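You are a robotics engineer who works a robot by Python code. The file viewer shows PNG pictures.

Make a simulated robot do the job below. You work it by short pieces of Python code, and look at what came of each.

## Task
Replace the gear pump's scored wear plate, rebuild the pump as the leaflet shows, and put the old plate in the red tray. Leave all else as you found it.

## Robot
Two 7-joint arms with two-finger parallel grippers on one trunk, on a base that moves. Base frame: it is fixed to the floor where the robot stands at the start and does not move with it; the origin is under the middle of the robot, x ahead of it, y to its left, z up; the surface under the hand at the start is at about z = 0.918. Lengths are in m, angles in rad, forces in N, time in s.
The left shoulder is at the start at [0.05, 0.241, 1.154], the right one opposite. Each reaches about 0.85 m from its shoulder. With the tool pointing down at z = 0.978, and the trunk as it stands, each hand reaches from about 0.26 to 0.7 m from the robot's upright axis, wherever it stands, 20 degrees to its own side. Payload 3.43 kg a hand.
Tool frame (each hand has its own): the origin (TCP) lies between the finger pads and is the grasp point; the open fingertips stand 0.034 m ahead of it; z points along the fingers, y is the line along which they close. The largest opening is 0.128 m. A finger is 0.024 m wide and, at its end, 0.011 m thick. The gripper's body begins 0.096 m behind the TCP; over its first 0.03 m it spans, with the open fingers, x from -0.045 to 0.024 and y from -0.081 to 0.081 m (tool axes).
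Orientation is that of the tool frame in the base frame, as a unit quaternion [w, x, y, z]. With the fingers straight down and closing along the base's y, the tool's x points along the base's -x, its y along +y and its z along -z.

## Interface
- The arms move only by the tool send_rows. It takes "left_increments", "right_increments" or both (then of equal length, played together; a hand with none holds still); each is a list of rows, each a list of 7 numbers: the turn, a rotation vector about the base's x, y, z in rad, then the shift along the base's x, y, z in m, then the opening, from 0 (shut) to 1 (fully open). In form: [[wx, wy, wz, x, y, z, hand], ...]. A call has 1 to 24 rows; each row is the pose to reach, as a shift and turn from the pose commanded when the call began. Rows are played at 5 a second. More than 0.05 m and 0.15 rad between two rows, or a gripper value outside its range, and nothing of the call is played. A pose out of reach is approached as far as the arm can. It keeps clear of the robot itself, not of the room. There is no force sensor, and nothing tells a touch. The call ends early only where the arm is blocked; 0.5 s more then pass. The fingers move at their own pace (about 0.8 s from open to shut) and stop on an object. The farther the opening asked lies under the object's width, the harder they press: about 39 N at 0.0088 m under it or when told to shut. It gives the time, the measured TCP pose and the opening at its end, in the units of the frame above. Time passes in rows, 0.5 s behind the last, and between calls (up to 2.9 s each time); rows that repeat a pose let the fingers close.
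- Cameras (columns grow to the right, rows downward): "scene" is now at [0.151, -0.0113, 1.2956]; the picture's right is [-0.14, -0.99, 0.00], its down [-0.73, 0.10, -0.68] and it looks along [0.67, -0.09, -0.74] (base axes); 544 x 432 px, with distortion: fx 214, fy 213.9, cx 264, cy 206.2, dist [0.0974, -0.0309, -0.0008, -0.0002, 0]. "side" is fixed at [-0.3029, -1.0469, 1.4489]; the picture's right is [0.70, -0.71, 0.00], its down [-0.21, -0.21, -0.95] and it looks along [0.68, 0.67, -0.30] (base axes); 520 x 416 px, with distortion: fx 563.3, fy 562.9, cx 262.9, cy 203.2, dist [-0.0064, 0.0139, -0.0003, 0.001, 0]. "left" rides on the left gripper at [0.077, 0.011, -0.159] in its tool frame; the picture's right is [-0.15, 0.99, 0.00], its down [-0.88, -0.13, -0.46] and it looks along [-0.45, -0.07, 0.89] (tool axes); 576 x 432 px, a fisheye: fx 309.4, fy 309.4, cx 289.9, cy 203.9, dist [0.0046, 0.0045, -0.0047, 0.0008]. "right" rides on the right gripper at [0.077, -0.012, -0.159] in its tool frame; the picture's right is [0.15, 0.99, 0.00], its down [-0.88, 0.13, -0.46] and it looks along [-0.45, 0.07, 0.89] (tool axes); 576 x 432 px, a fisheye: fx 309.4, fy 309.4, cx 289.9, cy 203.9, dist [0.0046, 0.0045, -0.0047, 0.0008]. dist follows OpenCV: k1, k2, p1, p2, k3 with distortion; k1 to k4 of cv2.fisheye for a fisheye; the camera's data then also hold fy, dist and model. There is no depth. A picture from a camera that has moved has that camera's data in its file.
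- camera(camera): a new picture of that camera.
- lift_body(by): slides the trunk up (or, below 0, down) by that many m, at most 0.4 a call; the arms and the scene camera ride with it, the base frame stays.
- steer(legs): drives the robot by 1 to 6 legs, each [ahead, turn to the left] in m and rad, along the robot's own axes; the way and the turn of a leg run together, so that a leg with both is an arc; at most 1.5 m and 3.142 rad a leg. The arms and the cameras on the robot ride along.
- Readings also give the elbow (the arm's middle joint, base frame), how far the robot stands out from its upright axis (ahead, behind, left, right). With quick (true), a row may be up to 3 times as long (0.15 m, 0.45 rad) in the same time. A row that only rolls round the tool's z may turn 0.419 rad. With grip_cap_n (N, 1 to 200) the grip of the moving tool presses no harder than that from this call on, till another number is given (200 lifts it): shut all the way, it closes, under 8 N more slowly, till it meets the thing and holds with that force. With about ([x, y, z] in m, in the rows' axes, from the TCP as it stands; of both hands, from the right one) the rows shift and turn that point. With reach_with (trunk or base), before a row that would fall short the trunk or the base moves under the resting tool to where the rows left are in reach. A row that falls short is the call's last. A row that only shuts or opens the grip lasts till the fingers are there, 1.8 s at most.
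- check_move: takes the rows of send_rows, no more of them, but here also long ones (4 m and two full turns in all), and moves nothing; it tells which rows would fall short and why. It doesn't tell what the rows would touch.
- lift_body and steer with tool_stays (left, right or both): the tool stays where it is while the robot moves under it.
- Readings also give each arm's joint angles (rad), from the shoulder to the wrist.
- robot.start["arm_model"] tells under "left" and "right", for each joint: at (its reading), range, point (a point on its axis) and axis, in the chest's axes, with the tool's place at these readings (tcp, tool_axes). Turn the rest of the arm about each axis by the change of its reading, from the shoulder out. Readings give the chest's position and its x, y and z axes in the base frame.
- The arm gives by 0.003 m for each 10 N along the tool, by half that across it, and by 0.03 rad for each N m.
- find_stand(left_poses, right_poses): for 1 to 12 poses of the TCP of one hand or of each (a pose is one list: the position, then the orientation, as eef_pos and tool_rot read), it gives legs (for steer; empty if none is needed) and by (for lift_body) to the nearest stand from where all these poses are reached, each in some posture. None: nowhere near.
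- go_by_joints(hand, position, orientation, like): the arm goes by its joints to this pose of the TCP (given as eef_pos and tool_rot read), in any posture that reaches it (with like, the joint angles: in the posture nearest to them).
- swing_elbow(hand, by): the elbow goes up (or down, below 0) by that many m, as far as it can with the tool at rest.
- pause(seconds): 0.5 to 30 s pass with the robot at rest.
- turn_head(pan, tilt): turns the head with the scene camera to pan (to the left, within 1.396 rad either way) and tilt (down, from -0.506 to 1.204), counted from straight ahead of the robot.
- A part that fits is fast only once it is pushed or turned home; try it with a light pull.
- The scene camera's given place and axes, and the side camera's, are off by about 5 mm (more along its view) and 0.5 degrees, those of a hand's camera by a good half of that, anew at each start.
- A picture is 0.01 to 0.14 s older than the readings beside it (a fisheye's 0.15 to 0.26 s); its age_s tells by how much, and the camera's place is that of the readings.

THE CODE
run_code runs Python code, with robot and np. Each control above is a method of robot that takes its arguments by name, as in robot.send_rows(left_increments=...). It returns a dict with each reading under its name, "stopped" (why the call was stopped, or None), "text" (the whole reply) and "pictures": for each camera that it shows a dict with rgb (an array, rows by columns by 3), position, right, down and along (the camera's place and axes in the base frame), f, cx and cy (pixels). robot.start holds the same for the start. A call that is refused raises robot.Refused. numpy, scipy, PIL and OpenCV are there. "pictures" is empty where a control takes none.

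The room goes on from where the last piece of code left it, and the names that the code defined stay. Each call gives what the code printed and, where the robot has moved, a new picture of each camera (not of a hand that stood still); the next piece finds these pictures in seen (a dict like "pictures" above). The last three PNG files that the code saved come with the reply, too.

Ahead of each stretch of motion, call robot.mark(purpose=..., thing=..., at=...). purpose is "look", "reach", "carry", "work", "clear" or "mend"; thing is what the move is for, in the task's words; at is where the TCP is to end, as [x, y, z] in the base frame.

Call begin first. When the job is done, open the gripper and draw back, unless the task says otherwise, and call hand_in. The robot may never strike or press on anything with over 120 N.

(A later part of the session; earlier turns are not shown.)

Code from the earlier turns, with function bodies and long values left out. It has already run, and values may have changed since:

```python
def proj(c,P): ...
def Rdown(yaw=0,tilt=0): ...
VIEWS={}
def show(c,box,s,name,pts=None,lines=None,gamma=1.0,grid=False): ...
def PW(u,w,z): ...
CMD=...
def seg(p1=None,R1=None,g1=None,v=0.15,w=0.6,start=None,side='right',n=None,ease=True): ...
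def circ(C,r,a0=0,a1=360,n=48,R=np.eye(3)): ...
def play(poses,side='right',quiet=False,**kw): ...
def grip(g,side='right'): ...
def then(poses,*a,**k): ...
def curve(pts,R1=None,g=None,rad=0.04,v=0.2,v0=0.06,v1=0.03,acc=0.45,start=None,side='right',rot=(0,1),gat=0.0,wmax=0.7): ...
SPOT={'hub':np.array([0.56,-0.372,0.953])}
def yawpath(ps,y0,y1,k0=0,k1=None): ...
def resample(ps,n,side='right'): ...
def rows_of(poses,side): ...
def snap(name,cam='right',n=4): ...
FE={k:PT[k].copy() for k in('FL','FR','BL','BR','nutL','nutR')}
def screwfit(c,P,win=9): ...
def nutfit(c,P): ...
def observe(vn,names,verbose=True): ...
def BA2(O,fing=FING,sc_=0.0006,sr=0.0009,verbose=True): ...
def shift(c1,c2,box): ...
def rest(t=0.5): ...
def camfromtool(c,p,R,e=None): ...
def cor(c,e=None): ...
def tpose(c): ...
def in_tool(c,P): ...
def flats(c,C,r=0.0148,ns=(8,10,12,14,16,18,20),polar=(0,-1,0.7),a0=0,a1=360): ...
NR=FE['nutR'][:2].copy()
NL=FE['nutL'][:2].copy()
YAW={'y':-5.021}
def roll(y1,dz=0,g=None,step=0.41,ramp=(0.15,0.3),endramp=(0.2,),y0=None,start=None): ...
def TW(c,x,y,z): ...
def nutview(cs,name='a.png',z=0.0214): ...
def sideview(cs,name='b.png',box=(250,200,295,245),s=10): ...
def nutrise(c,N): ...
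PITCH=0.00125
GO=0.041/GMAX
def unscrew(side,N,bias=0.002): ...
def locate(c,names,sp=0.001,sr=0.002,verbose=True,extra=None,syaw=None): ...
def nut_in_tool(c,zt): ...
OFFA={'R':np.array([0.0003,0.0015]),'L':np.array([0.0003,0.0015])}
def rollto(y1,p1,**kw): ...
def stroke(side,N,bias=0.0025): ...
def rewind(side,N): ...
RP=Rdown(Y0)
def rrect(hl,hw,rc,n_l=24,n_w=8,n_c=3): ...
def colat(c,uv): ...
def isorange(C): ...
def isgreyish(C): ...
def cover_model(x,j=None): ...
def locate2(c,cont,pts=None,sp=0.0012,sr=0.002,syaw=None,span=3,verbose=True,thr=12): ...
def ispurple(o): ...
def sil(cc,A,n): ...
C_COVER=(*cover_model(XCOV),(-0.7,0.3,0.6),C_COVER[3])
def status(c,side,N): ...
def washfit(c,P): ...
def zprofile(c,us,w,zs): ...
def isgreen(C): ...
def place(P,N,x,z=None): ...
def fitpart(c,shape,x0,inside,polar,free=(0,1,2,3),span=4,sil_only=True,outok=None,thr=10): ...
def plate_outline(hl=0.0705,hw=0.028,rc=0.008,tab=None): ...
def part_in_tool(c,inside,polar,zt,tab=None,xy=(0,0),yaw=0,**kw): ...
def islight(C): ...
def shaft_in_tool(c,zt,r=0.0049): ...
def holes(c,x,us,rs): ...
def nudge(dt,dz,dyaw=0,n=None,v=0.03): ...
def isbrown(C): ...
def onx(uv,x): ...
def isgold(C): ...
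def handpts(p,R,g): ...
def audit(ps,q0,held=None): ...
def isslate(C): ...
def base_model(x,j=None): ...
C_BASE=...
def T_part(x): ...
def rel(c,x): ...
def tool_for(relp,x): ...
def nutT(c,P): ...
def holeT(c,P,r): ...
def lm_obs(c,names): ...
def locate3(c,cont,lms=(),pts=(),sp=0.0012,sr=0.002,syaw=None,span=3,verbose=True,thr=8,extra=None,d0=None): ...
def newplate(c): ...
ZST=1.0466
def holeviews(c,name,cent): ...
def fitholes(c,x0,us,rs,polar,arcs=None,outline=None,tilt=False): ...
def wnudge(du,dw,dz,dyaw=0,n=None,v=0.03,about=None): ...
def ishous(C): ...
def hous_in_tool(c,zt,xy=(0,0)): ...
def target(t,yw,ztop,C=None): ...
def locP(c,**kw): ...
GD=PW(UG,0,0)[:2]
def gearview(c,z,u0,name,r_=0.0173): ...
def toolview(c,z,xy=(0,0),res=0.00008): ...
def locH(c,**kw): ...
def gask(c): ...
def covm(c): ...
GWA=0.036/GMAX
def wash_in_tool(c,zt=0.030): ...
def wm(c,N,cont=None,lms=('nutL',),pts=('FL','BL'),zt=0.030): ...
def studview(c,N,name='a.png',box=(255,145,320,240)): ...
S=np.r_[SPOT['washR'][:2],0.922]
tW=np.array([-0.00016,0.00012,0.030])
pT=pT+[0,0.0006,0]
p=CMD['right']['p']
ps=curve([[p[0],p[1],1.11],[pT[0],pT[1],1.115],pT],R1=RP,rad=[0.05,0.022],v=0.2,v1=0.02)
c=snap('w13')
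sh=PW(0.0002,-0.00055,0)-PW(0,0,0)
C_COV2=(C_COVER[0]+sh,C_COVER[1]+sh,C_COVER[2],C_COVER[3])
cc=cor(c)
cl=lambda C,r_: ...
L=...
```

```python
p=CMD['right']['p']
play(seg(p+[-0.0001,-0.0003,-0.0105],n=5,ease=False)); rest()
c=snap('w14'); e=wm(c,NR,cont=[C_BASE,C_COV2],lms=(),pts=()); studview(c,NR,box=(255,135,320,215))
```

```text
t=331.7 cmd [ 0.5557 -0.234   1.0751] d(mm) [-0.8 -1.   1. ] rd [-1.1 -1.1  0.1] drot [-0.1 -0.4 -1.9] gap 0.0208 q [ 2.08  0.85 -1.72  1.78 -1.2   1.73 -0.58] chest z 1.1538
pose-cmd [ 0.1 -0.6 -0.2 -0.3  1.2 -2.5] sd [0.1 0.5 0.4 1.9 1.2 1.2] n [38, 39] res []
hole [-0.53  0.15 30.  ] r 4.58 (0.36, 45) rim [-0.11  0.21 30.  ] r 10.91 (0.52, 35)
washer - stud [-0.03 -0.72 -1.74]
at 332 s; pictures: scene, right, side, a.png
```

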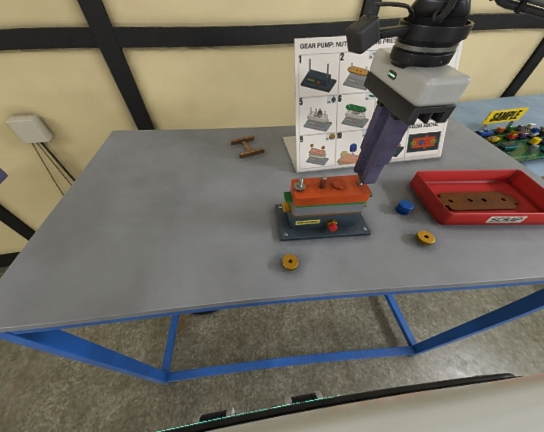

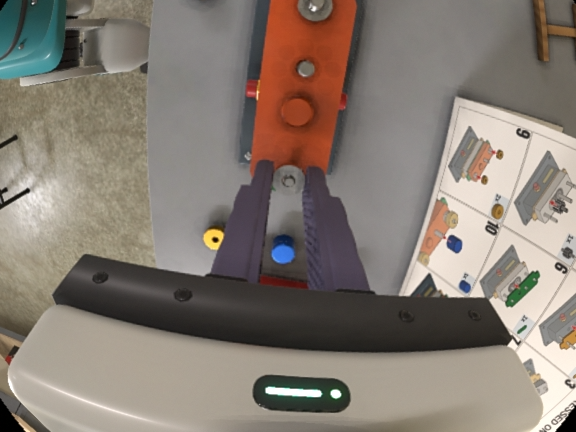

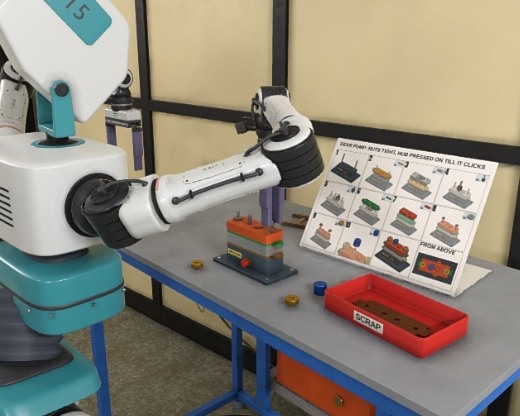

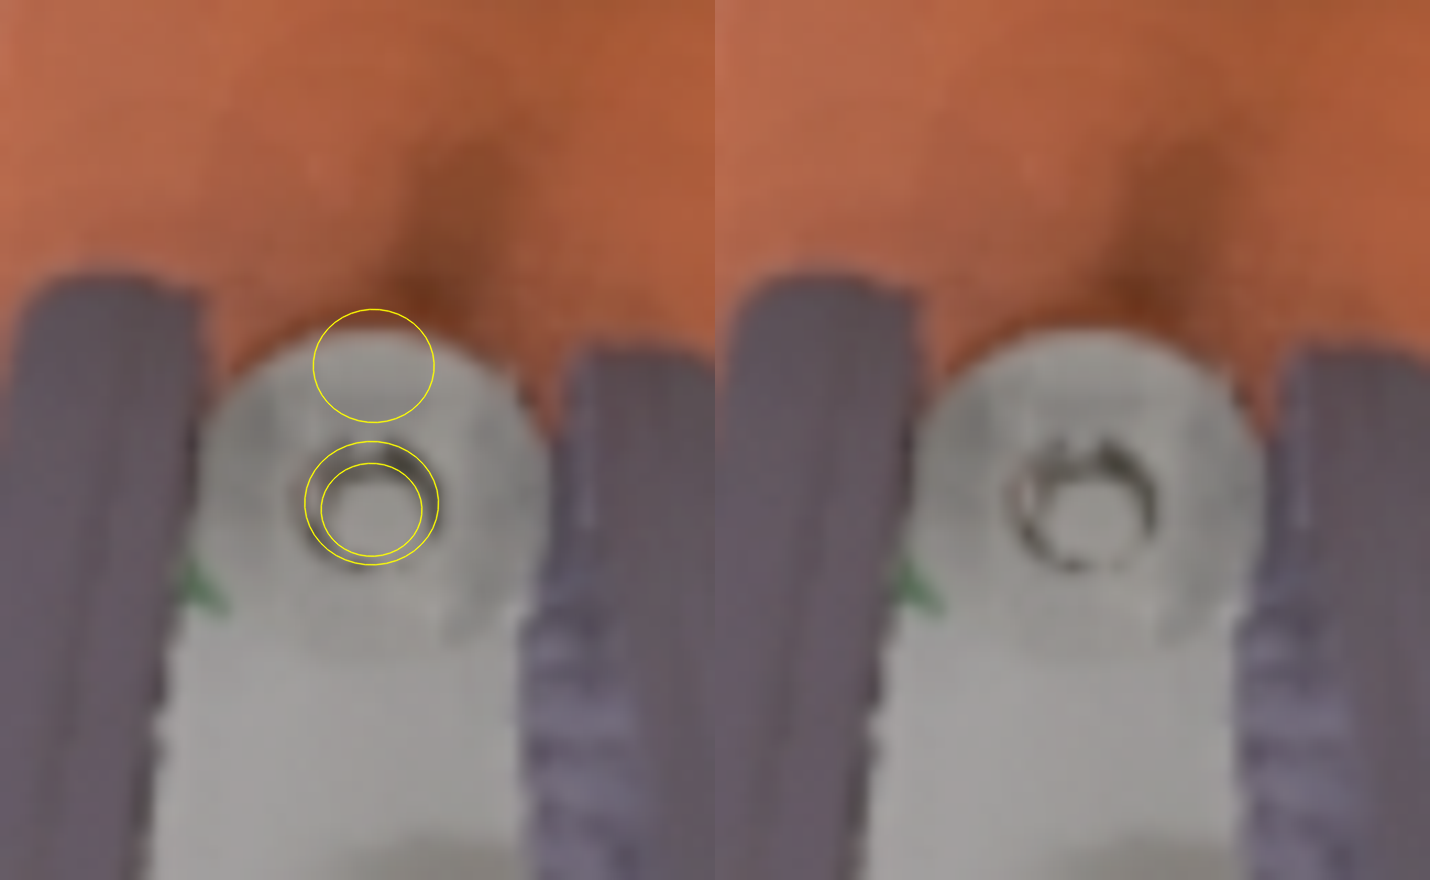

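```python
p=CMD['right']['p']
play(seg([p[0]+0.0002,p[1],1.0560],n=4,ease=False),quiet=True)
robot.mark(purpose='clear',thing='right washer',at=[p[0],p[1],1.10])
play(grip(GO))
c=snap('w15',n=3); wm(c,NR,cont=[C_BASE,C_COV2],lms=(),pts=()); studview(c,NR,'b.png',box=(255,145,320,225))
f_=nutfit(VIEWS['w12'],np.r_[SPOT['nutR'][:2],0.933]); print('nutR from w12',f_); f_=nutfit(VIEWS['e1'],np.r_[SPOT['nutR'][:2],0.933]); print('from e1',f_)
S=np.r_[SPOT['nutR'][:2],0.933]
robot.mark(purpose='reach',thing='right nut',at=[S[0],S[1],0.9542])
p=CMD['right']['p']
ps=curve([[p[0],p[1],1.108],[S[0],S[1],1.07],[S[0],S[1],0.972]],R1=RP,g=GO,rad=[0.022,0.06],v=0.22)
print([np.round(q[0],3).tolist() for q in ps])
play(ps); rest()
c=snap('e8'); t,f_=nut_in_tool(c,0.039); print(t*1000,f_)
nutview([c],z=0.039)
```

```text
t=334.0 cmd [ 0.5559 -0.234   1.056 ] d(mm) [-2.1  0.1  1.1] rd [-1.3 -1.1 -0.4] drot [-2.5  1.6 -2.7] gap 0.041 q [ 2.05  0.86 -1.73  1.82 -1.23  1.69 -0.57] chest z 1.1538
pose-cmd [-1.   0.7  0.1 -0.2  0.4 -2.1] sd [0.1 0.4 0.4 2.  1.3 1.4] n [29, 34] res []
hole [-0.75  1.04 30.  ] r 4.59 (0.5, 48) rim [-0.86  1.07 30.  ] r 11.05 (0.27, 44)
washer - stud [ -0.05   0.4  -20.47]
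nutR from w12 (array([ 0.4791, -0.3651,  0.933 ]), np.float64(0.014465673600718189), 0.35, 42)
from e1 (array([ 0.4798, -0.3647,  0.933 ]), np.float64(0.014702872818690739), 0.25, 48)
[[0.556, -0.234, 1.075], [0.549, -0.245, 1.104], [0.529, -0.28, 1.095], [0.509, -0.315, 1.084], [0.491, -0.347, 1.066], [0.481, -0.363, 1.032], [0.48, -0.365, 1.003], [0.48, -0.365, 0.982], [0.48, -0.365, 0.972]]
t=336.2 cmd [ 0.48  -0.365  0.972] d(mm) [-0.9  1.8 -0.1] rd [-1.2  0.2  0.1] drot [-0.7 -1.1 -1.9] gap 0.041 q [ 1.95  1.4  -1.79  2.12 -1.44  1.67 -0.81] chest z 1.1535
[-0.861  0.049 39.   ] (array([ 0.48  , -0.3659,  0.933 ]), np.float64(0.01470594997430548), 0.24, 48)
at 337 s; pictures: scene, right, side, b.png, a.png
```

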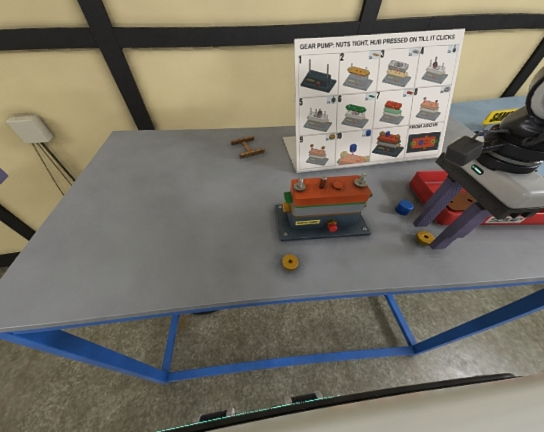

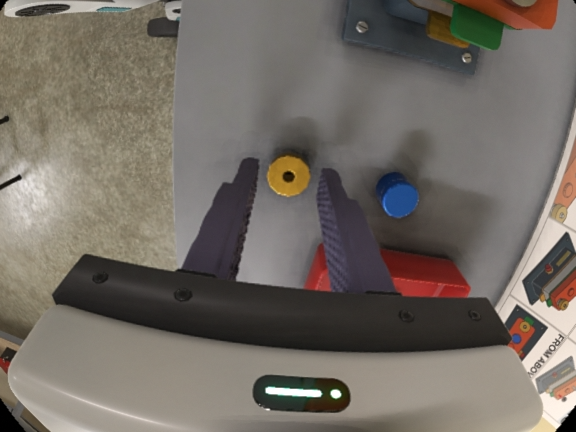

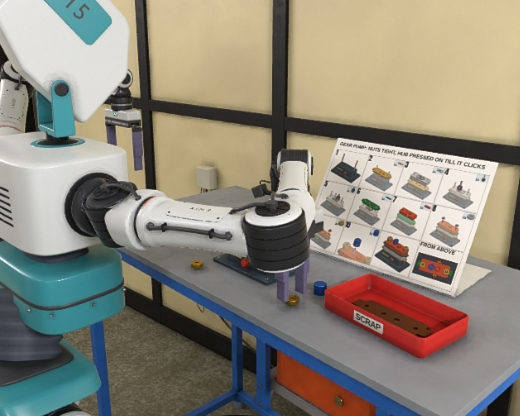

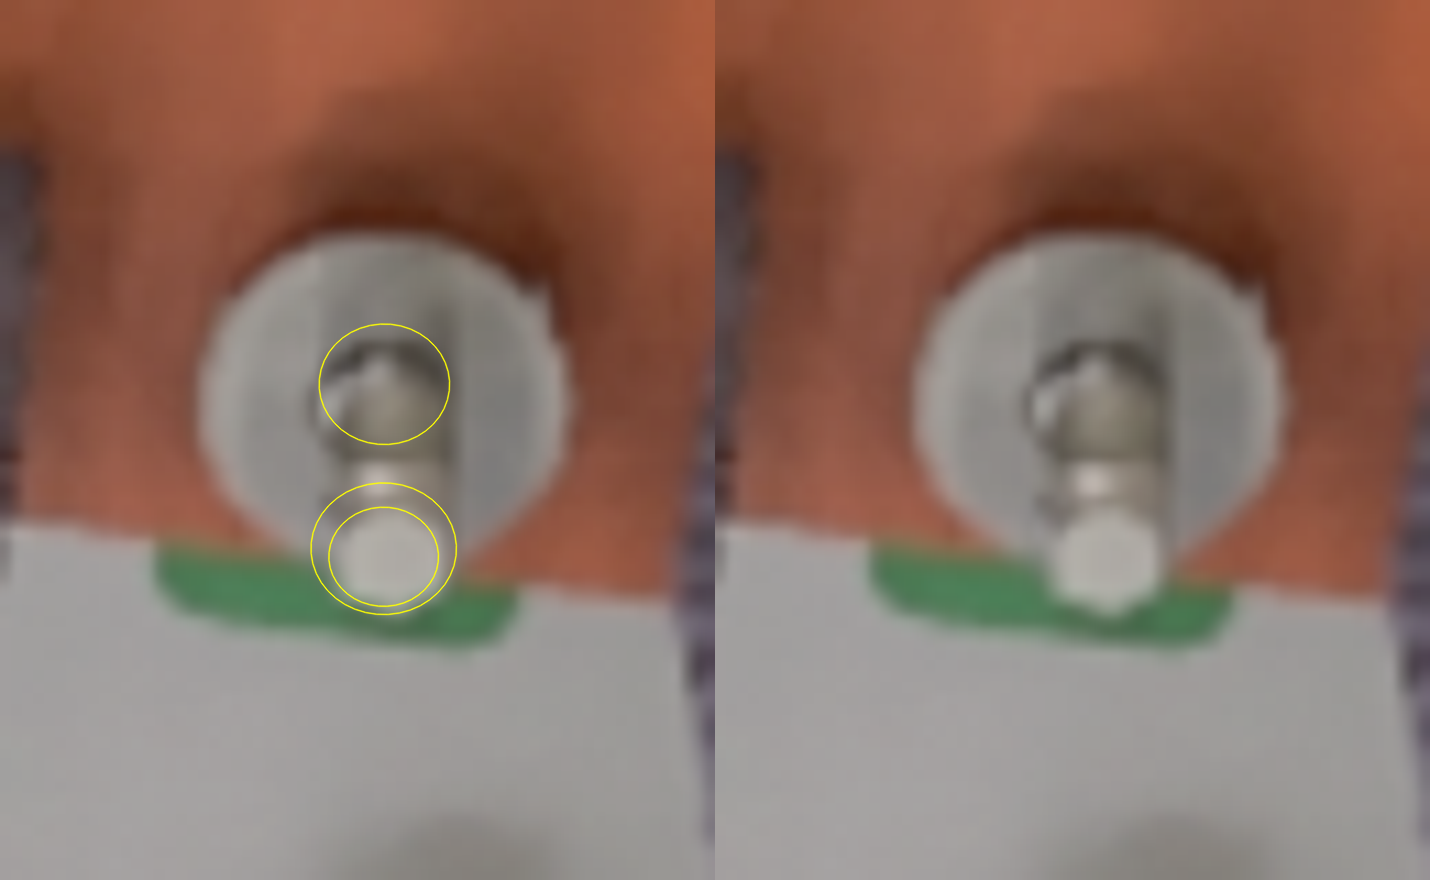

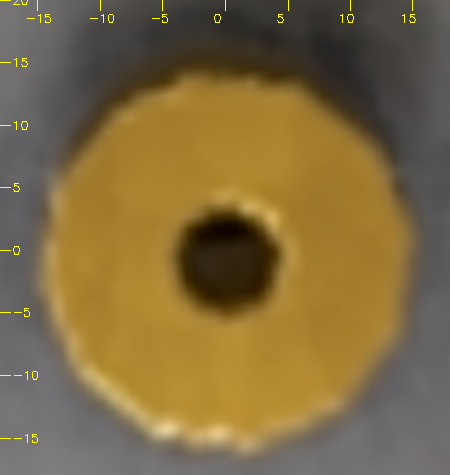

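```python
ps=nudge((-0.0007,0.0),0.9537-CMD['right']['p'][2],0,n=4)
ps=ps+[(ps[-1][0],ps[-1][1],0)]
play(ps); rest()
c=snap('e9'); t,f_=nut_in_tool(c,0.0207); print(t*1000,f_)
p_,R_=tpose(c); h_=holeT(c,p_+R_@np.array([0,0,0.0207]),0.0043); print(in_tool(c,h_[0])*1000,h_)
nutview([c,VIEWS['e0']],z=0.0207)
```

```text
t=338.5 cmd [ 0.48   -0.3657  0.9537] d(mm) [ 0.3  0.2 -1.2] rd [0.  0.9 0.2] drot [-1.4  0.6 -0.3] gap 0.0269 q [ 1.91  1.41 -1.81  2.12 -1.48  1.62 -0.82] chest z 1.1535
[-0.0961 -0.1315 20.7   ] (array([ 0.4798, -0.3658,  0.933 ]), np.float64(0.014660313602903628), 0.46, 46)
[-0.2136  0.0095 20.7   ] (array([ 0.48  , -0.3659,  0.933 ]), np.float64(0.004203499388436362), 0.11, 48)
at 339 s; pictures: scene, right, side, a.png
```

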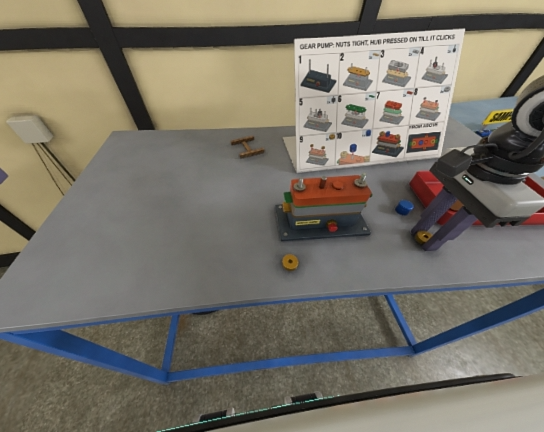

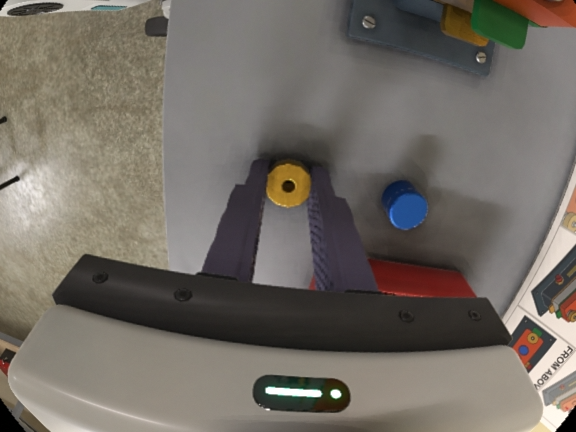

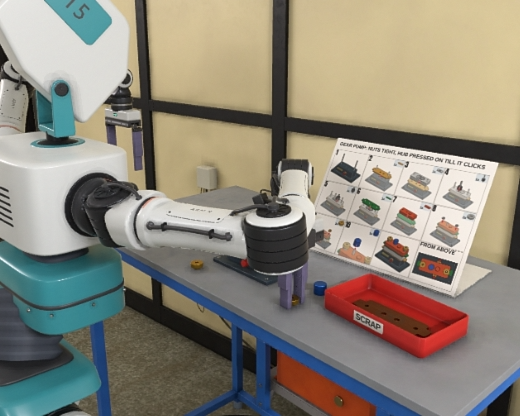

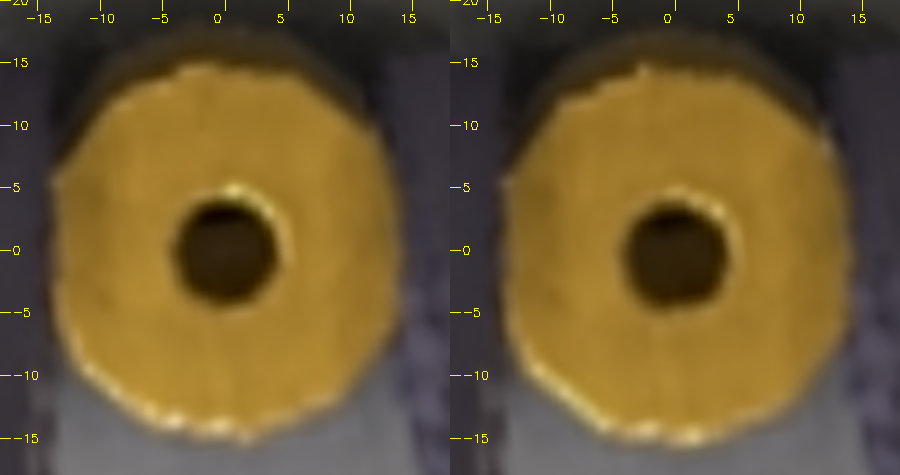

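```python
tN=np.array([-0.00015,-0.00005,0.0207]); YA,YB=-5.09,0.67
RB=Rdown(YB); pT=np.r_[NR+[0.0002,0],ZST+0.0045+0.015]-RB@tN; print(pT)
robot.mark(purpose='carry',thing='right nut',at=[pT[0],pT[1],1.067])
p=CMD['right']['p']
ps=curve([[p[0],p[1],1.11],[pT[0],pT[1],1.118],pT],R1=RB,rad=[0.06,0.024],v=0.2,v1=0.02,rot=(0.03,0.95),wmax=0.72)
print(len(ps),[np.round(q[0],3).tolist() for q in ps])
chk=robot.check_move(right_increments=rows_of(ps[:24],'right')); print(chk['text'][:400])
```

```text
[ 0.556  -0.2345  1.0868]
19 [[0.48, -0.366, 0.973], [0.48, -0.366, 0.997], [0.48, -0.366, 1.016], [0.48, -0.366, 1.033], [0.48, -0.366, 1.048], [0.48, -0.365, 1.063], [0.482, -0.362, 1.077], [0.485, -0.357, 1.089], [0.489, -0.349, 1.099], [0.495, -0.339, 1.107], [0.502, -0.328, 1.111], [0.509, -0.316, 1.113], [0.516, -0.304, 1.114], [0.524, -0.29, 1.115], [0.532, -0.276, 1.115], [0.542, -0.259, 1.116], [0.553, -0.24, 1.112], [0.556, -0.235, 1.095], [0.556, -0.235, 1.087]]
every row is in reach
at 339 s; pictures: scene, side
```

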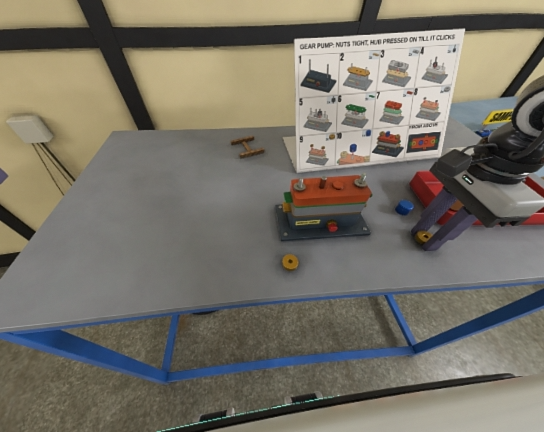

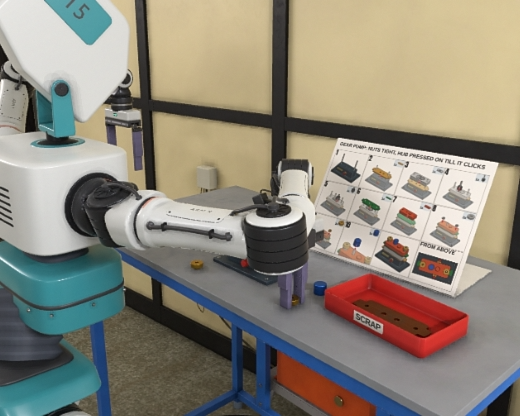

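```python
play(ps); YAW['y']=YB; rest()
c=snap('r0')
def nm(c,N,pts,zt=0.0207,cont=None):
    d=locate3(c,[C_BASE,C_COV2] if cont is None else cont,lms=(),pts=pts,syaw=0.004)
    p_,R_=tpose(c); P=p_+R_@np.array([0,0,zt]); h_=holeT(c,P,0.0043); f_=nutfit(c,P)
    print('hole in tool',(in_tool(c,h_[0])*1000).round(2),h_[1:],'rim',(in_tool(c,f_[0])*1000).round(2),f_[1:])
    e=h_[0]-np.r_[N,ZST]; print('nut top - stud tip',(e*1000).round(2)); return e
e=nm(c,NR,('FR',))
cc=cor(c); cl=lambda C,r_:proj(cc,circ(np.array(C),r_,n=40)[0][list(range(40))+[0]])
L=[cl(np.r_[NR,1.026],0.011),cl(np.r_[NL,1.026],0.011),cl(np.r_[NL,ZST],0.003),cl(np.r_[GD[:2],1.044],0.004)]
show(c,(210,70,420,290),5,'a.png',gamma=0.8,lines=L,pts=np.vstack([x[1] for x in locate3.E]))
```

```text
t=343.3 cmd [ 0.556  -0.2345  1.0868] d(mm) [ 0.1  1.1 -1.1] rd [-0.8  1.  -0.1] drot [ 6.1 -6.8  0. ] gap 0.0269 q [ 1.99  0.85 -1.57  1.77 -1.23  1.81 -2.85] chest z 1.1532
pose-cmd [ 0.1  0.9  0.4  0.1 -0.4 -1.8] sd [0.3 0.3 0.4 1.9 1.8 2.5] n [8, 11] res [ 0.2 -0. ]
hole in tool [ 0.08  0.17 20.7 ] (np.float64(0.004047326365210431), 0.25, 48) rim [ 0.75  0.27 20.7 ] (np.float64(0.014488514487421882), 0.59, 24)
nut top - stud tip [-0.01  0.95 19.87]
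at 344 s; pictures: scene, right, side, a.png
```

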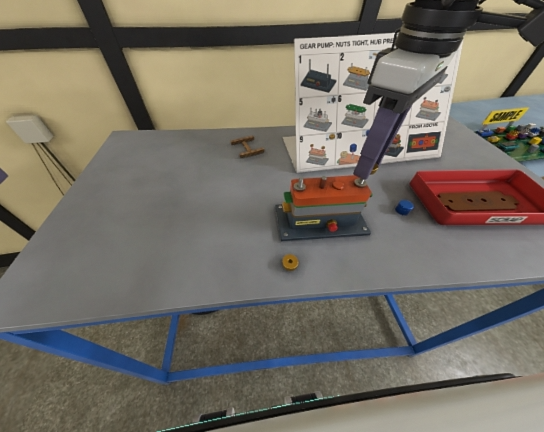

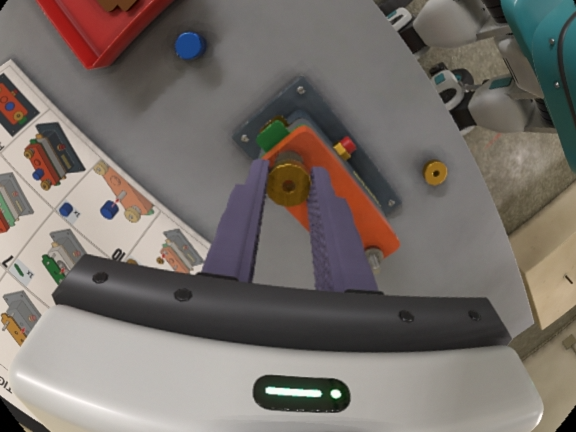

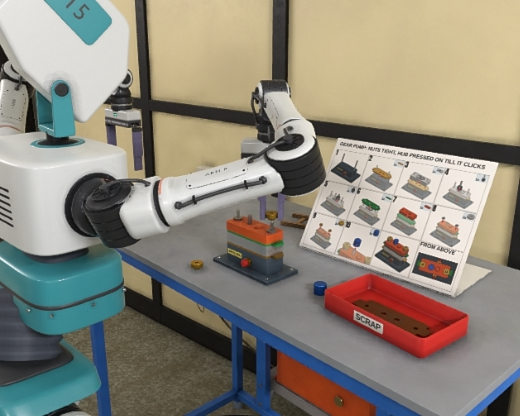

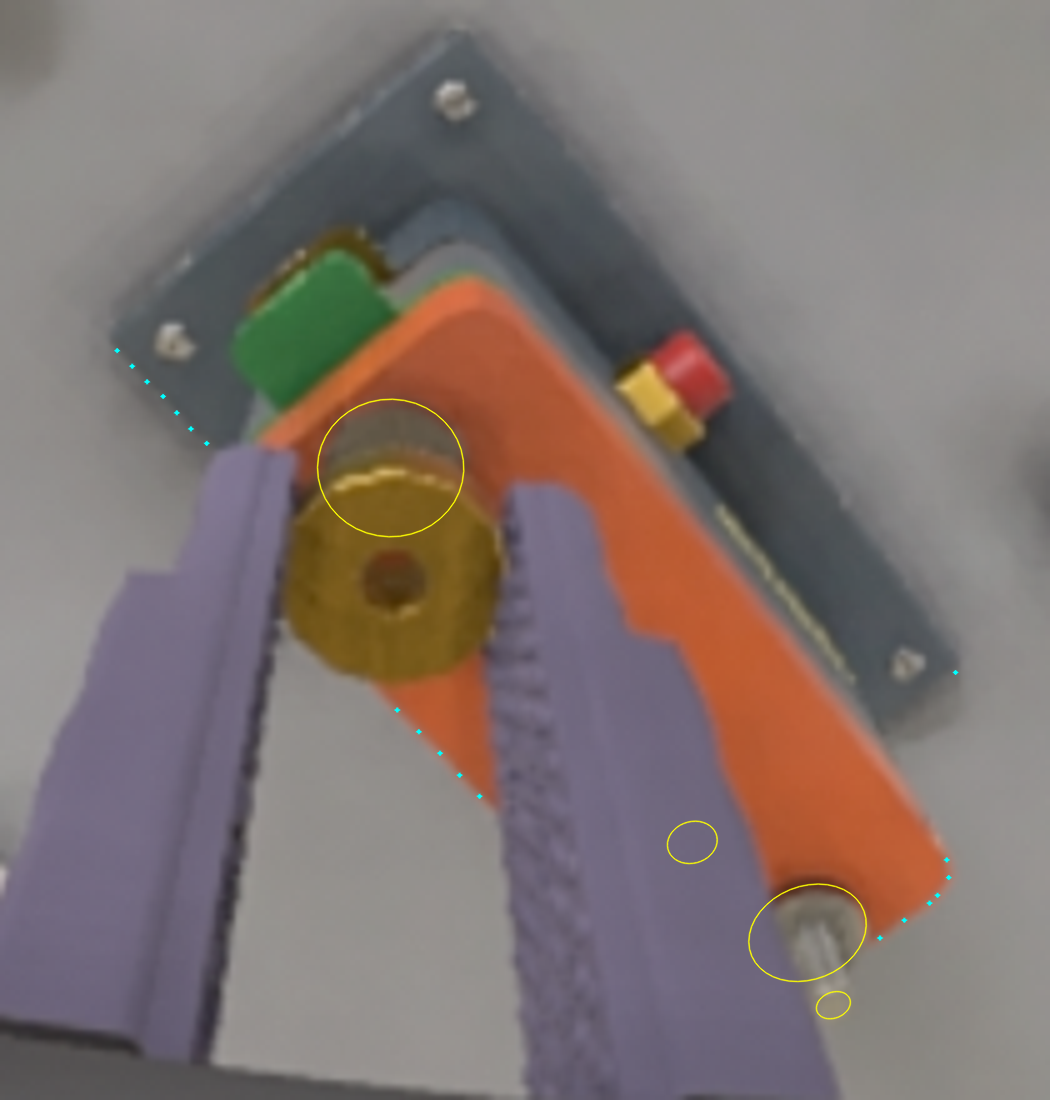

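```python
e=nm(c,NR,('FR','BR','FL'))
for k in ('n1','n2','n24','n26','n27','n30'):
    v=VIEWS[k]; R=v['cmd'][1]; print(k,v['cmd'][0],'yaw %.3f'%(np.arctan2(R[1,1],R[0,1])-np.pi/2),v['rd']['right_finger_gap'])
    if abs(np.arctan2(R[1,1],R[0,1])-np.pi/2-0.67)<0.05:
        d=locate3(v,[C_BASE,C_COVER],lms=(),pts=('FR','BR','FL'),syaw=0.02)
        p_,R_=tpose(v); h_=holeT(v,p_+R_@np.array([0,0,0.0207]),0.0043)
        cc=cor(v); dd=h_[0]-cc['position']; tt=np.dot(NR-cc['position'][:2],dd[:2])/np.dot(dd[:2],dd[:2]); P=cc['position']+tt*dd
        print('   hole',(in_tool(v,h_[0])*1000).round(2),h_[1:],'minus stud',((h_[0]-np.r_[NR,ZST])*1000).round(2),'on axis',((P-np.r_[NR,ZST])*1000).round(2),(in_tool(v,P)*1000).round(2))
```

```text
pose-cmd [ 0.1  0.9  0.6 -0.  -1.1 -1.9] sd [0.3 0.3 0.3 1.8 1.7 1.2] n [8, 11] res [ 0.3 -0.1 -0.1  0.1  0.   0. ]
hole in tool [ 0.08  0.17 20.7 ] (np.float64(0.004047625095853981), 0.25, 48) rim [ 0.75  0.27 20.7 ] (np.float64(0.0144881256900587), 0.59, 24)
nut top - stud tip [-0.03  0.89 20.07]
n1 [ 0.5559 -0.2345  1.0623] yaw -1.879 0.027
n2 [ 0.5559 -0.2345  1.0626] yaw 0.530 0.027
n24 [ 0.5559 -0.2345  1.0651] yaw 0.670 0.0268
pose-cmd [-1.2 -1.1 -2.  -1.9  1.8 -3.9] sd [0.2 0.3 0.4 2.2 1.7 1.8] n [10, 15] res [ 0.4 -0.1  0.   0.1 -0.1 -0.4]
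   hole [ 1.35 -0.32 20.7 ] (np.float64(0.003946435818038687), 0.58, 26) minus stud [-2.07 -2.23 -4.27] on axis [  0.06  -0.06 -11.42] [-1.69  0.07 27.84]
n26 [ 0.5559 -0.2345  1.0662] yaw 0.670 0.0286
pose-cmd [-1.  -0.9 -1.5 -1.   2.6 -7.2] sd [0.3 0.3 0.4 1.9 1.9 1.3] n [9, 15] res [ 0.1 -0.   0.3 -0.1 -0.1 -0.2]
   hole [-0.89  0.82 20.7 ] (np.float64(0.005463433889977669), 0.8, 26) minus stud [-0.83  0.31 -2.58] on axis [-0.59  0.57 -3.39] [-1.24  0.87 21.5 ]
n27 [ 0.5559 -0.2345  1.0673] yaw 0.670 0.0286
pose-cmd [-1.3 -1.4 -2.7 -2.   4.3 -3. ] sd [0.3 0.3 0.4 2.3 2.3 1.8] n [9, 15] res [ 0.2 -0.2  0.2  0.1 -0.2 -0.4]
   hole [-3.55  0.26 20.68] (np.float64(0.0043512359619059145), 0.39, 47) minus stud [ 1.21  0.94 -2.64] on axis [ 0.15 -0.15  0.72] [-2.03  0.07 17.32]
n30 [ 0.5559 -0.2345  1.069 ] yaw 0.670 0.0269
pose-cmd [  0.3  -0.   -0.1  -0.3  -2.7 -24.7] sd [0.3 0.3 0.4 1.7 1.8 1.2] n [9, 14] res [ 0.1  0.2 -0.2 -0.1 -0.  -0.1]
   hole [-0.19  0.16 20.7 ] (np.float64(0.004261984715425789), 0.13, 48) minus stud [0.45 0.21 1.63] on axis [ 0.11 -0.12  2.7 ] [ 0.27  0.1  19.63]
at 344 s; pictures: none, as the robot has not moved
```

```python
p=CMD['right']['p']
play(seg(p+[0.0002,-0.0007,-0.002],n=1)); rest()
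c=snap('r1'); e=nm(c,NR,('FR','BR','FL'))
```

```text
t=344.4 cmd [ 0.5562 -0.2352  1.0848] d(mm) [ 0.6 -0.   0.5] rd [0.1 0.3 1.7] drot [-2.7  3.8 -0.4] gap 0.0269 q [ 1.99  0.84 -1.58  1.76 -1.23  1.82 -2.86] chest z 1.1532
pose-cmd [ 0.2 -0.5  1.   0.6  1.1 -4.4] sd [0.3 0.3 0.3 1.8 1.7 1.2] n [9, 11] res [ 0.1  0.1 -0.  -0.1  0.  -0.1]
hole in tool [-0.03  0.15 20.7 ] (np.float64(0.003984887379880676), 0.31, 48) rim [ 0.69  0.26 20.7 ] (np.float64(0.01452051491757763), 0.59, 26)
nut top - stud tip [ 0.38 -1.08 18.47]
at 345 s; pictures: scene, side
```

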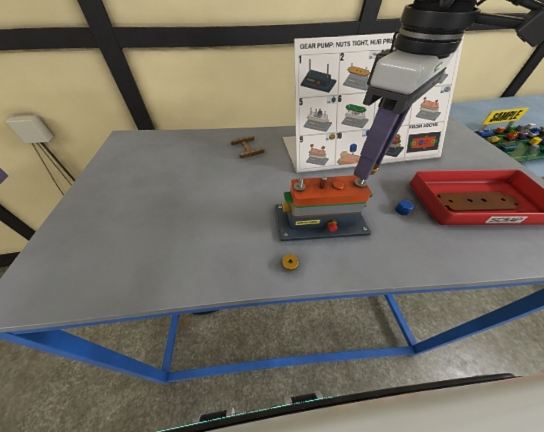

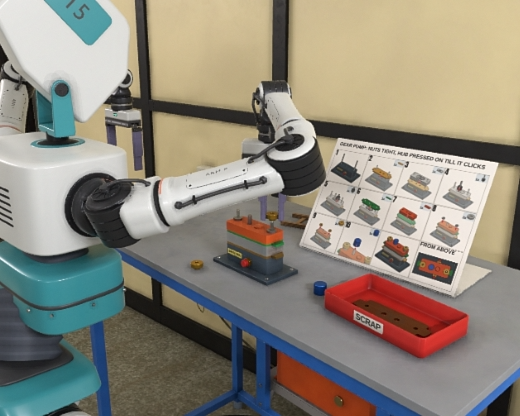

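```python
p=CMD['right']['p']
play(seg(p+[0,0.0008,-0.0012],n=1)); rest()
c=snap('r2'); e=nm(c,NR,('FR','BR','FL'))
```

```text
t=345.5 cmd [ 0.5562 -0.2344  1.0836] d(mm) [0.1 0.6 0.8] rd [0.2 1.  1. ] drot [ 2.   0.6 -0.8] gap 0.0269 q [ 1.98  0.85 -1.58  1.77 -1.24  1.81 -2.85] chest z 1.1532
pose-cmd [-0.3 -0.2  0.4 -0.1  1.  -4.7] sd [0.3 0.3 0.3 1.7 1.7 1.2] n [8, 10] res [ 0.1  0.  -0.  -0.1 -0.  -0.1]
hole in tool [ 0.07  0.18 20.7 ] (np.float64(0.004038561298167486), 0.24, 48) rim [ 0.59  0.32 20.7 ] (np.float64(0.014615394697044717), 0.59, 23)
nut top - stud tip [-0.19 -0.03 16.69]
at 346 s; pictures: scene, side
```

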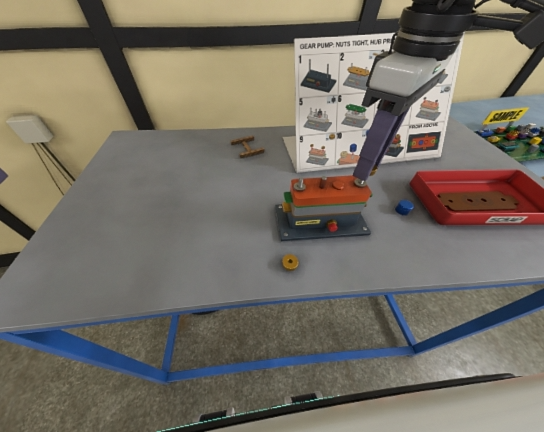

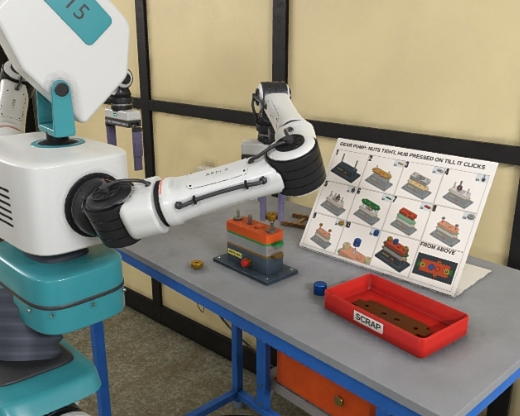

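```python
p=CMD['right']['p']
play(seg(p+[0.0002,0,-0.008],n=4,ease=False)); rest()
c=snap('r3'); e=nm(c,NR,('FR','BR','FL'))
nutview([c],z=0.0207)
```

```text
t=347.0 cmd [ 0.5564 -0.2344  1.0756] d(mm) [ 0.3  0.2 -0.9] rd [0.1 0.4 0.1] drot [ 2.3 -2.8 -1.2] gap 0.0269 q [ 1.97  0.86 -1.58  1.78 -1.25  1.8  -2.85] chest z 1.1532
pose-cmd [-0.1 -0.3  0.6  0.7  1.2 -3.1] sd [0.3 0.3 0.3 1.8 1.7 1.1] n [9, 11] res [ 0.   0.   0.1 -0.1  0.  -0. ]
hole in tool [ 0.08  0.18 20.7 ] (np.float64(0.004002442200948423), 0.24, 48) rim [ 0.67  0.24 20.7 ] (np.float64(0.014521705089875596), 0.56, 28)
nut top - stud tip [ 0.13 -0.1   8.9 ]
at 348 s; pictures: scene, right, side, a.png
```

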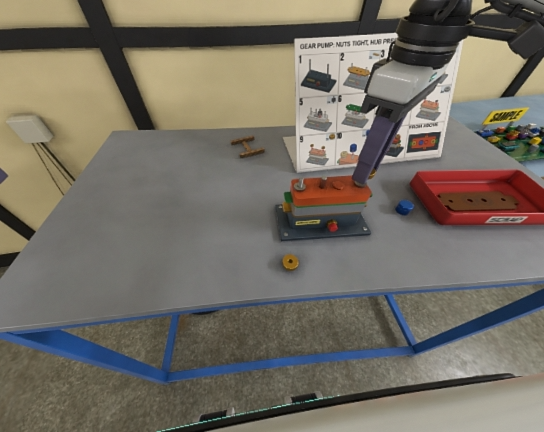

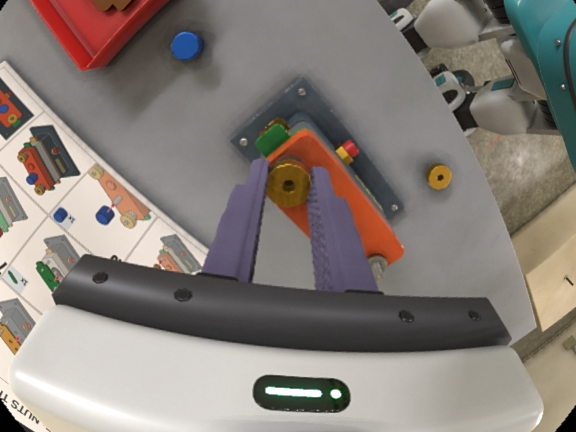

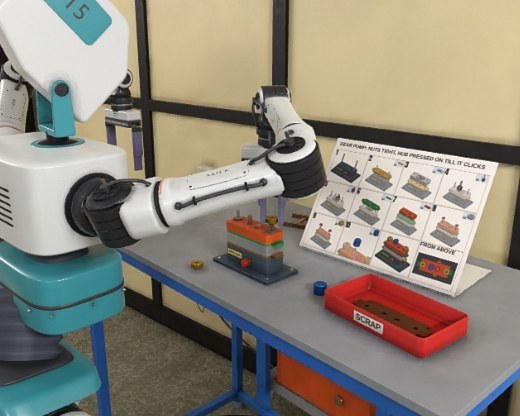

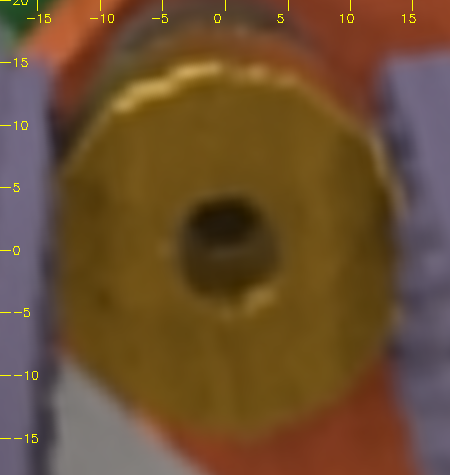

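```python
p=CMD['right']['p']
play(seg([p[0],p[1],1.0648],n=4,ease=False)); rest()
c=snap('r4'); e=nm(c,NR,('FR','BR','FL'))
nutview([c,VIEWS['n30'],VIEWS['n27']],z=0.0207)
```

```text
t=348.5 cmd [ 0.5564 -0.2344  1.0648] d(mm) [0.4 0.8 1.6] rd [0.  1.3 2.1] drot [ 3.1 -1.2 -0.9] gap 0.0269 q [ 1.95  0.86 -1.58  1.79 -1.26  1.78 -2.85] chest z 1.1537
pose-cmd [ 0.2  0.   2.2  2.9  0.9 -5. ] sd [0.2 0.3 0.4 2.3 1.6 1.1] n [9, 15] res [-0.  -0.1  0.3 -0.  -0.   0.1]
hole in tool [-0.37  0.09 20.7 ] (np.float64(0.004066142008527346), 0.52, 48) rim [ 0.23  0.08 20.7 ] (np.float64(0.014925150376459952), 0.4, 35)
nut top - stud tip [ 0.86  0.45 -0.29]
at 349 s; pictures: scene, right, side, a.png
```

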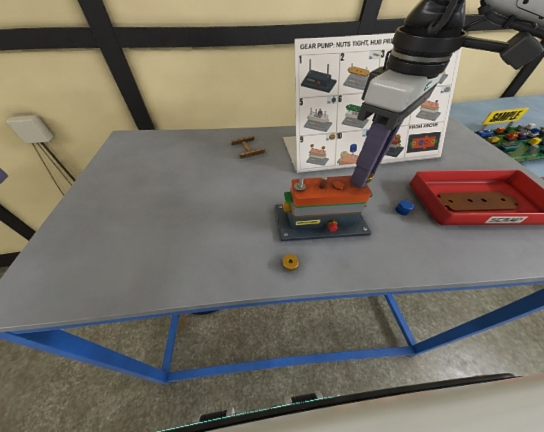

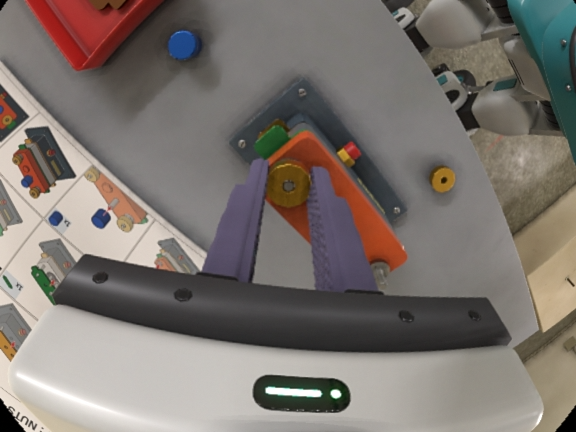

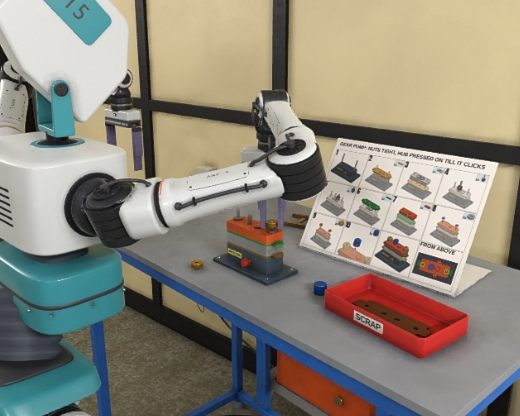

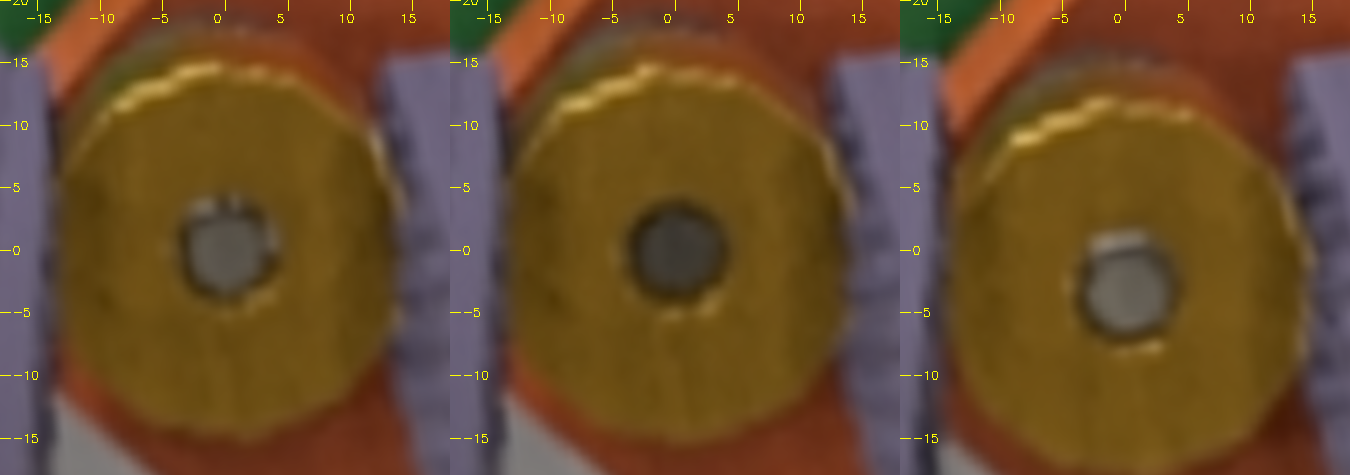

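```python
TIN={'R':0.0,'L':0.0}; ZS={'R':1.0670}
NRc=NR+np.array([0.0002,0.0])
def tstroke(side,N,y1=None,bias=0.002,ramp=(0.2,),endramp=(0.25,0.06),**kw):
    y1=YA if y1 is None else y1; dy=YAW['y']-y1; z=ZS[side]-PITCH*(TIN[side]+dy)/(2*np.pi)
    off=OFFA[side]*(YB-y1)/(YB-YA)
    r=play(rollto(y1,np.r_[N+off,z-bias],ramp=ramp,endramp=endramp,**kw),quiet=False); YAW['y']=y1; TIN[side]+=dy
    c=snap('t%d'%len(VIEWS),n=2); c['contact']=True; return c
def trewind(side,N,y1=None):
    y1=YB if y1 is None else y1; z=ZS[side]-PITCH*TIN[side]/(2*np.pi)
    play(grip(GO),quiet=True)
    play(rollto(y1,np.r_[N+OFFA[side]*(YB-y1)/(YB-YA),z],ramp=(0.25,),endramp=(0.25,0.08)),quiet=True); YAW['y']=y1
    play(grip(0),quiet=True)
robot.mark(purpose='work',thing='right nut',at=[NRc[0],NRc[1],1.062])
c=tstroke('R',NRc)
nutview([c],z=0.0207)
print(PITCH,TIN)
```

```text
t=352.6 cmd [ 0.5564 -0.233   1.0639] d(mm) [-0.7  0.1  2.1] rd [0.9 0.1 1.7] drot [ 2.9 -0.9  0.5] gap 0.0269 q [ 2.43  0.74 -2.22  1.8  -0.99  1.45  2.76] chest z 1.1539
0.00125 {'R': 5.76, 'L': 0.0}
at 353 s; pictures: scene, right, side, a.png
```

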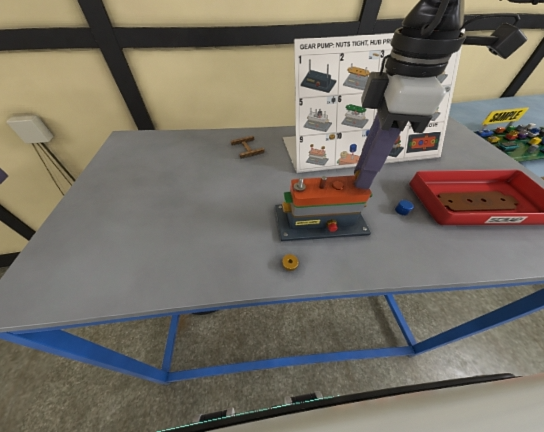

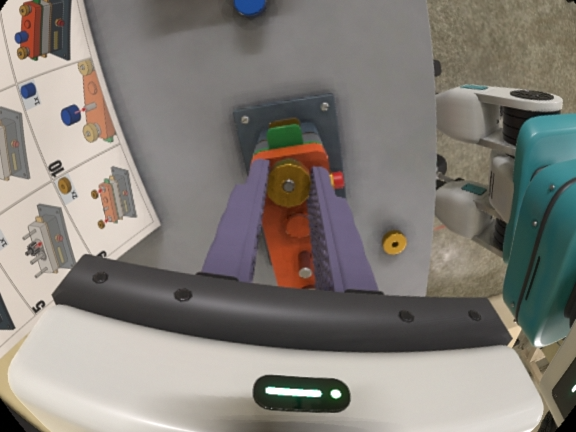

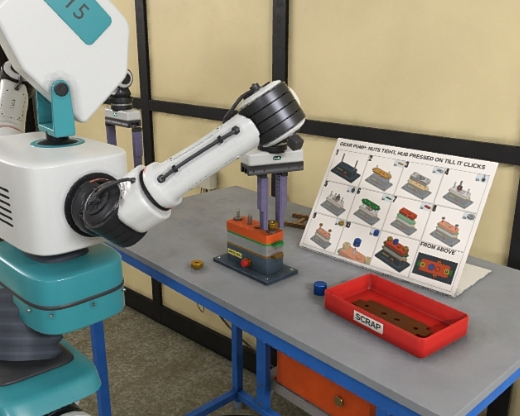

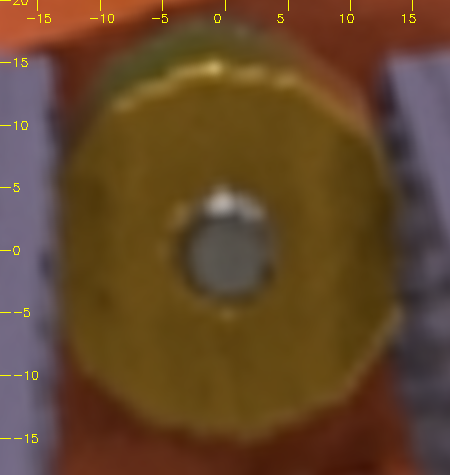

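```python
def tstat(c,N,pts,zt=0.0207):
    d=locate3(c,[C_BASE,C_COV2],lms=(),pts=pts,syaw=0.03,verbose=False)
    p_,R_=tpose(c); f_=nutfit(c,p_+R_@np.array([0,0,zt]))
    cc=cor(c); dd=f_[0]-cc['position']; tt=np.dot(N-cc['position'][:2],dd[:2])/np.dot(dd[:2],dd[:2]); P=cc['position']+tt*dd
    print('hand-cmd',(d*1000).round(1),'hand z %.4f'%p_[2],'rd z %.4f'%c['rd']['right_eef_pos'][2],'rim in tool',(in_tool(c,f_[0])*1000).round(2),'r %.2f'%(f_[1]*1000),'top above tight %.1f'%((P[2]-FE['nutR'][2])*1000),'gap',c['rd']['right_finger_gap'])
tstat(VIEWS['r4'],NRc,('FR','BR','FL')); tstat(c,NRc,('FR','BR')); c1=c
trewind('R',NRc); cg=snap('t%d'%len(VIEWS),n=2); tstat(cg,NRc,('FR','BR','FL'))
c=tstroke('R',NRc); tstat(c,NRc,('FR','BR')); c2=c
nutview([c1,cg,c2],z=0.0207)
```

```text
hand-cmd [ 0.2  0.1  2.2  2.7  0.8 -5.3] hand z 1.0670 rd z 1.0669 rim in tool [ 0.23  0.07 20.7 ] r 14.92 top above tight 5.2 gap 0.0269
hand-cmd [-0.1 -1.3  2.2 -0.2  1.5 15.2] hand z 1.0661 rd z 1.0656 rim in tool [ 0.16  0.24 20.7 ] r 14.95 top above tight 4.1 gap 0.0269
hand-cmd [-0.7 -0.7  0.4 -0.   5.3 -3.3] hand z 1.0663 rd z 1.0662 rim in tool [-0.95  0.03 20.7 ] r 14.86 top above tight 3.8 gap 0.0286
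t=361.1 cmd [ 0.5564 -0.233   1.0627] d(mm) [-1.4 -2.5  2.5] rd [-0.5 -2.   2.8] drot [-2.9 -1.5 -8.8] gap 0.0284 q [ 2.43  0.74 -2.23  1.8  -0.99  1.45  2.77] chest z 1.1538
hand-cmd [-0.5 -3.   1.6 -0.3  1.2 17.7] hand z 1.0643 rd z 1.0655 rim in tool [-1.   0.2 20.7] r 14.89 top above tight 1.0 gap 0.0284
at 361 s; pictures: scene, side, a.png
```

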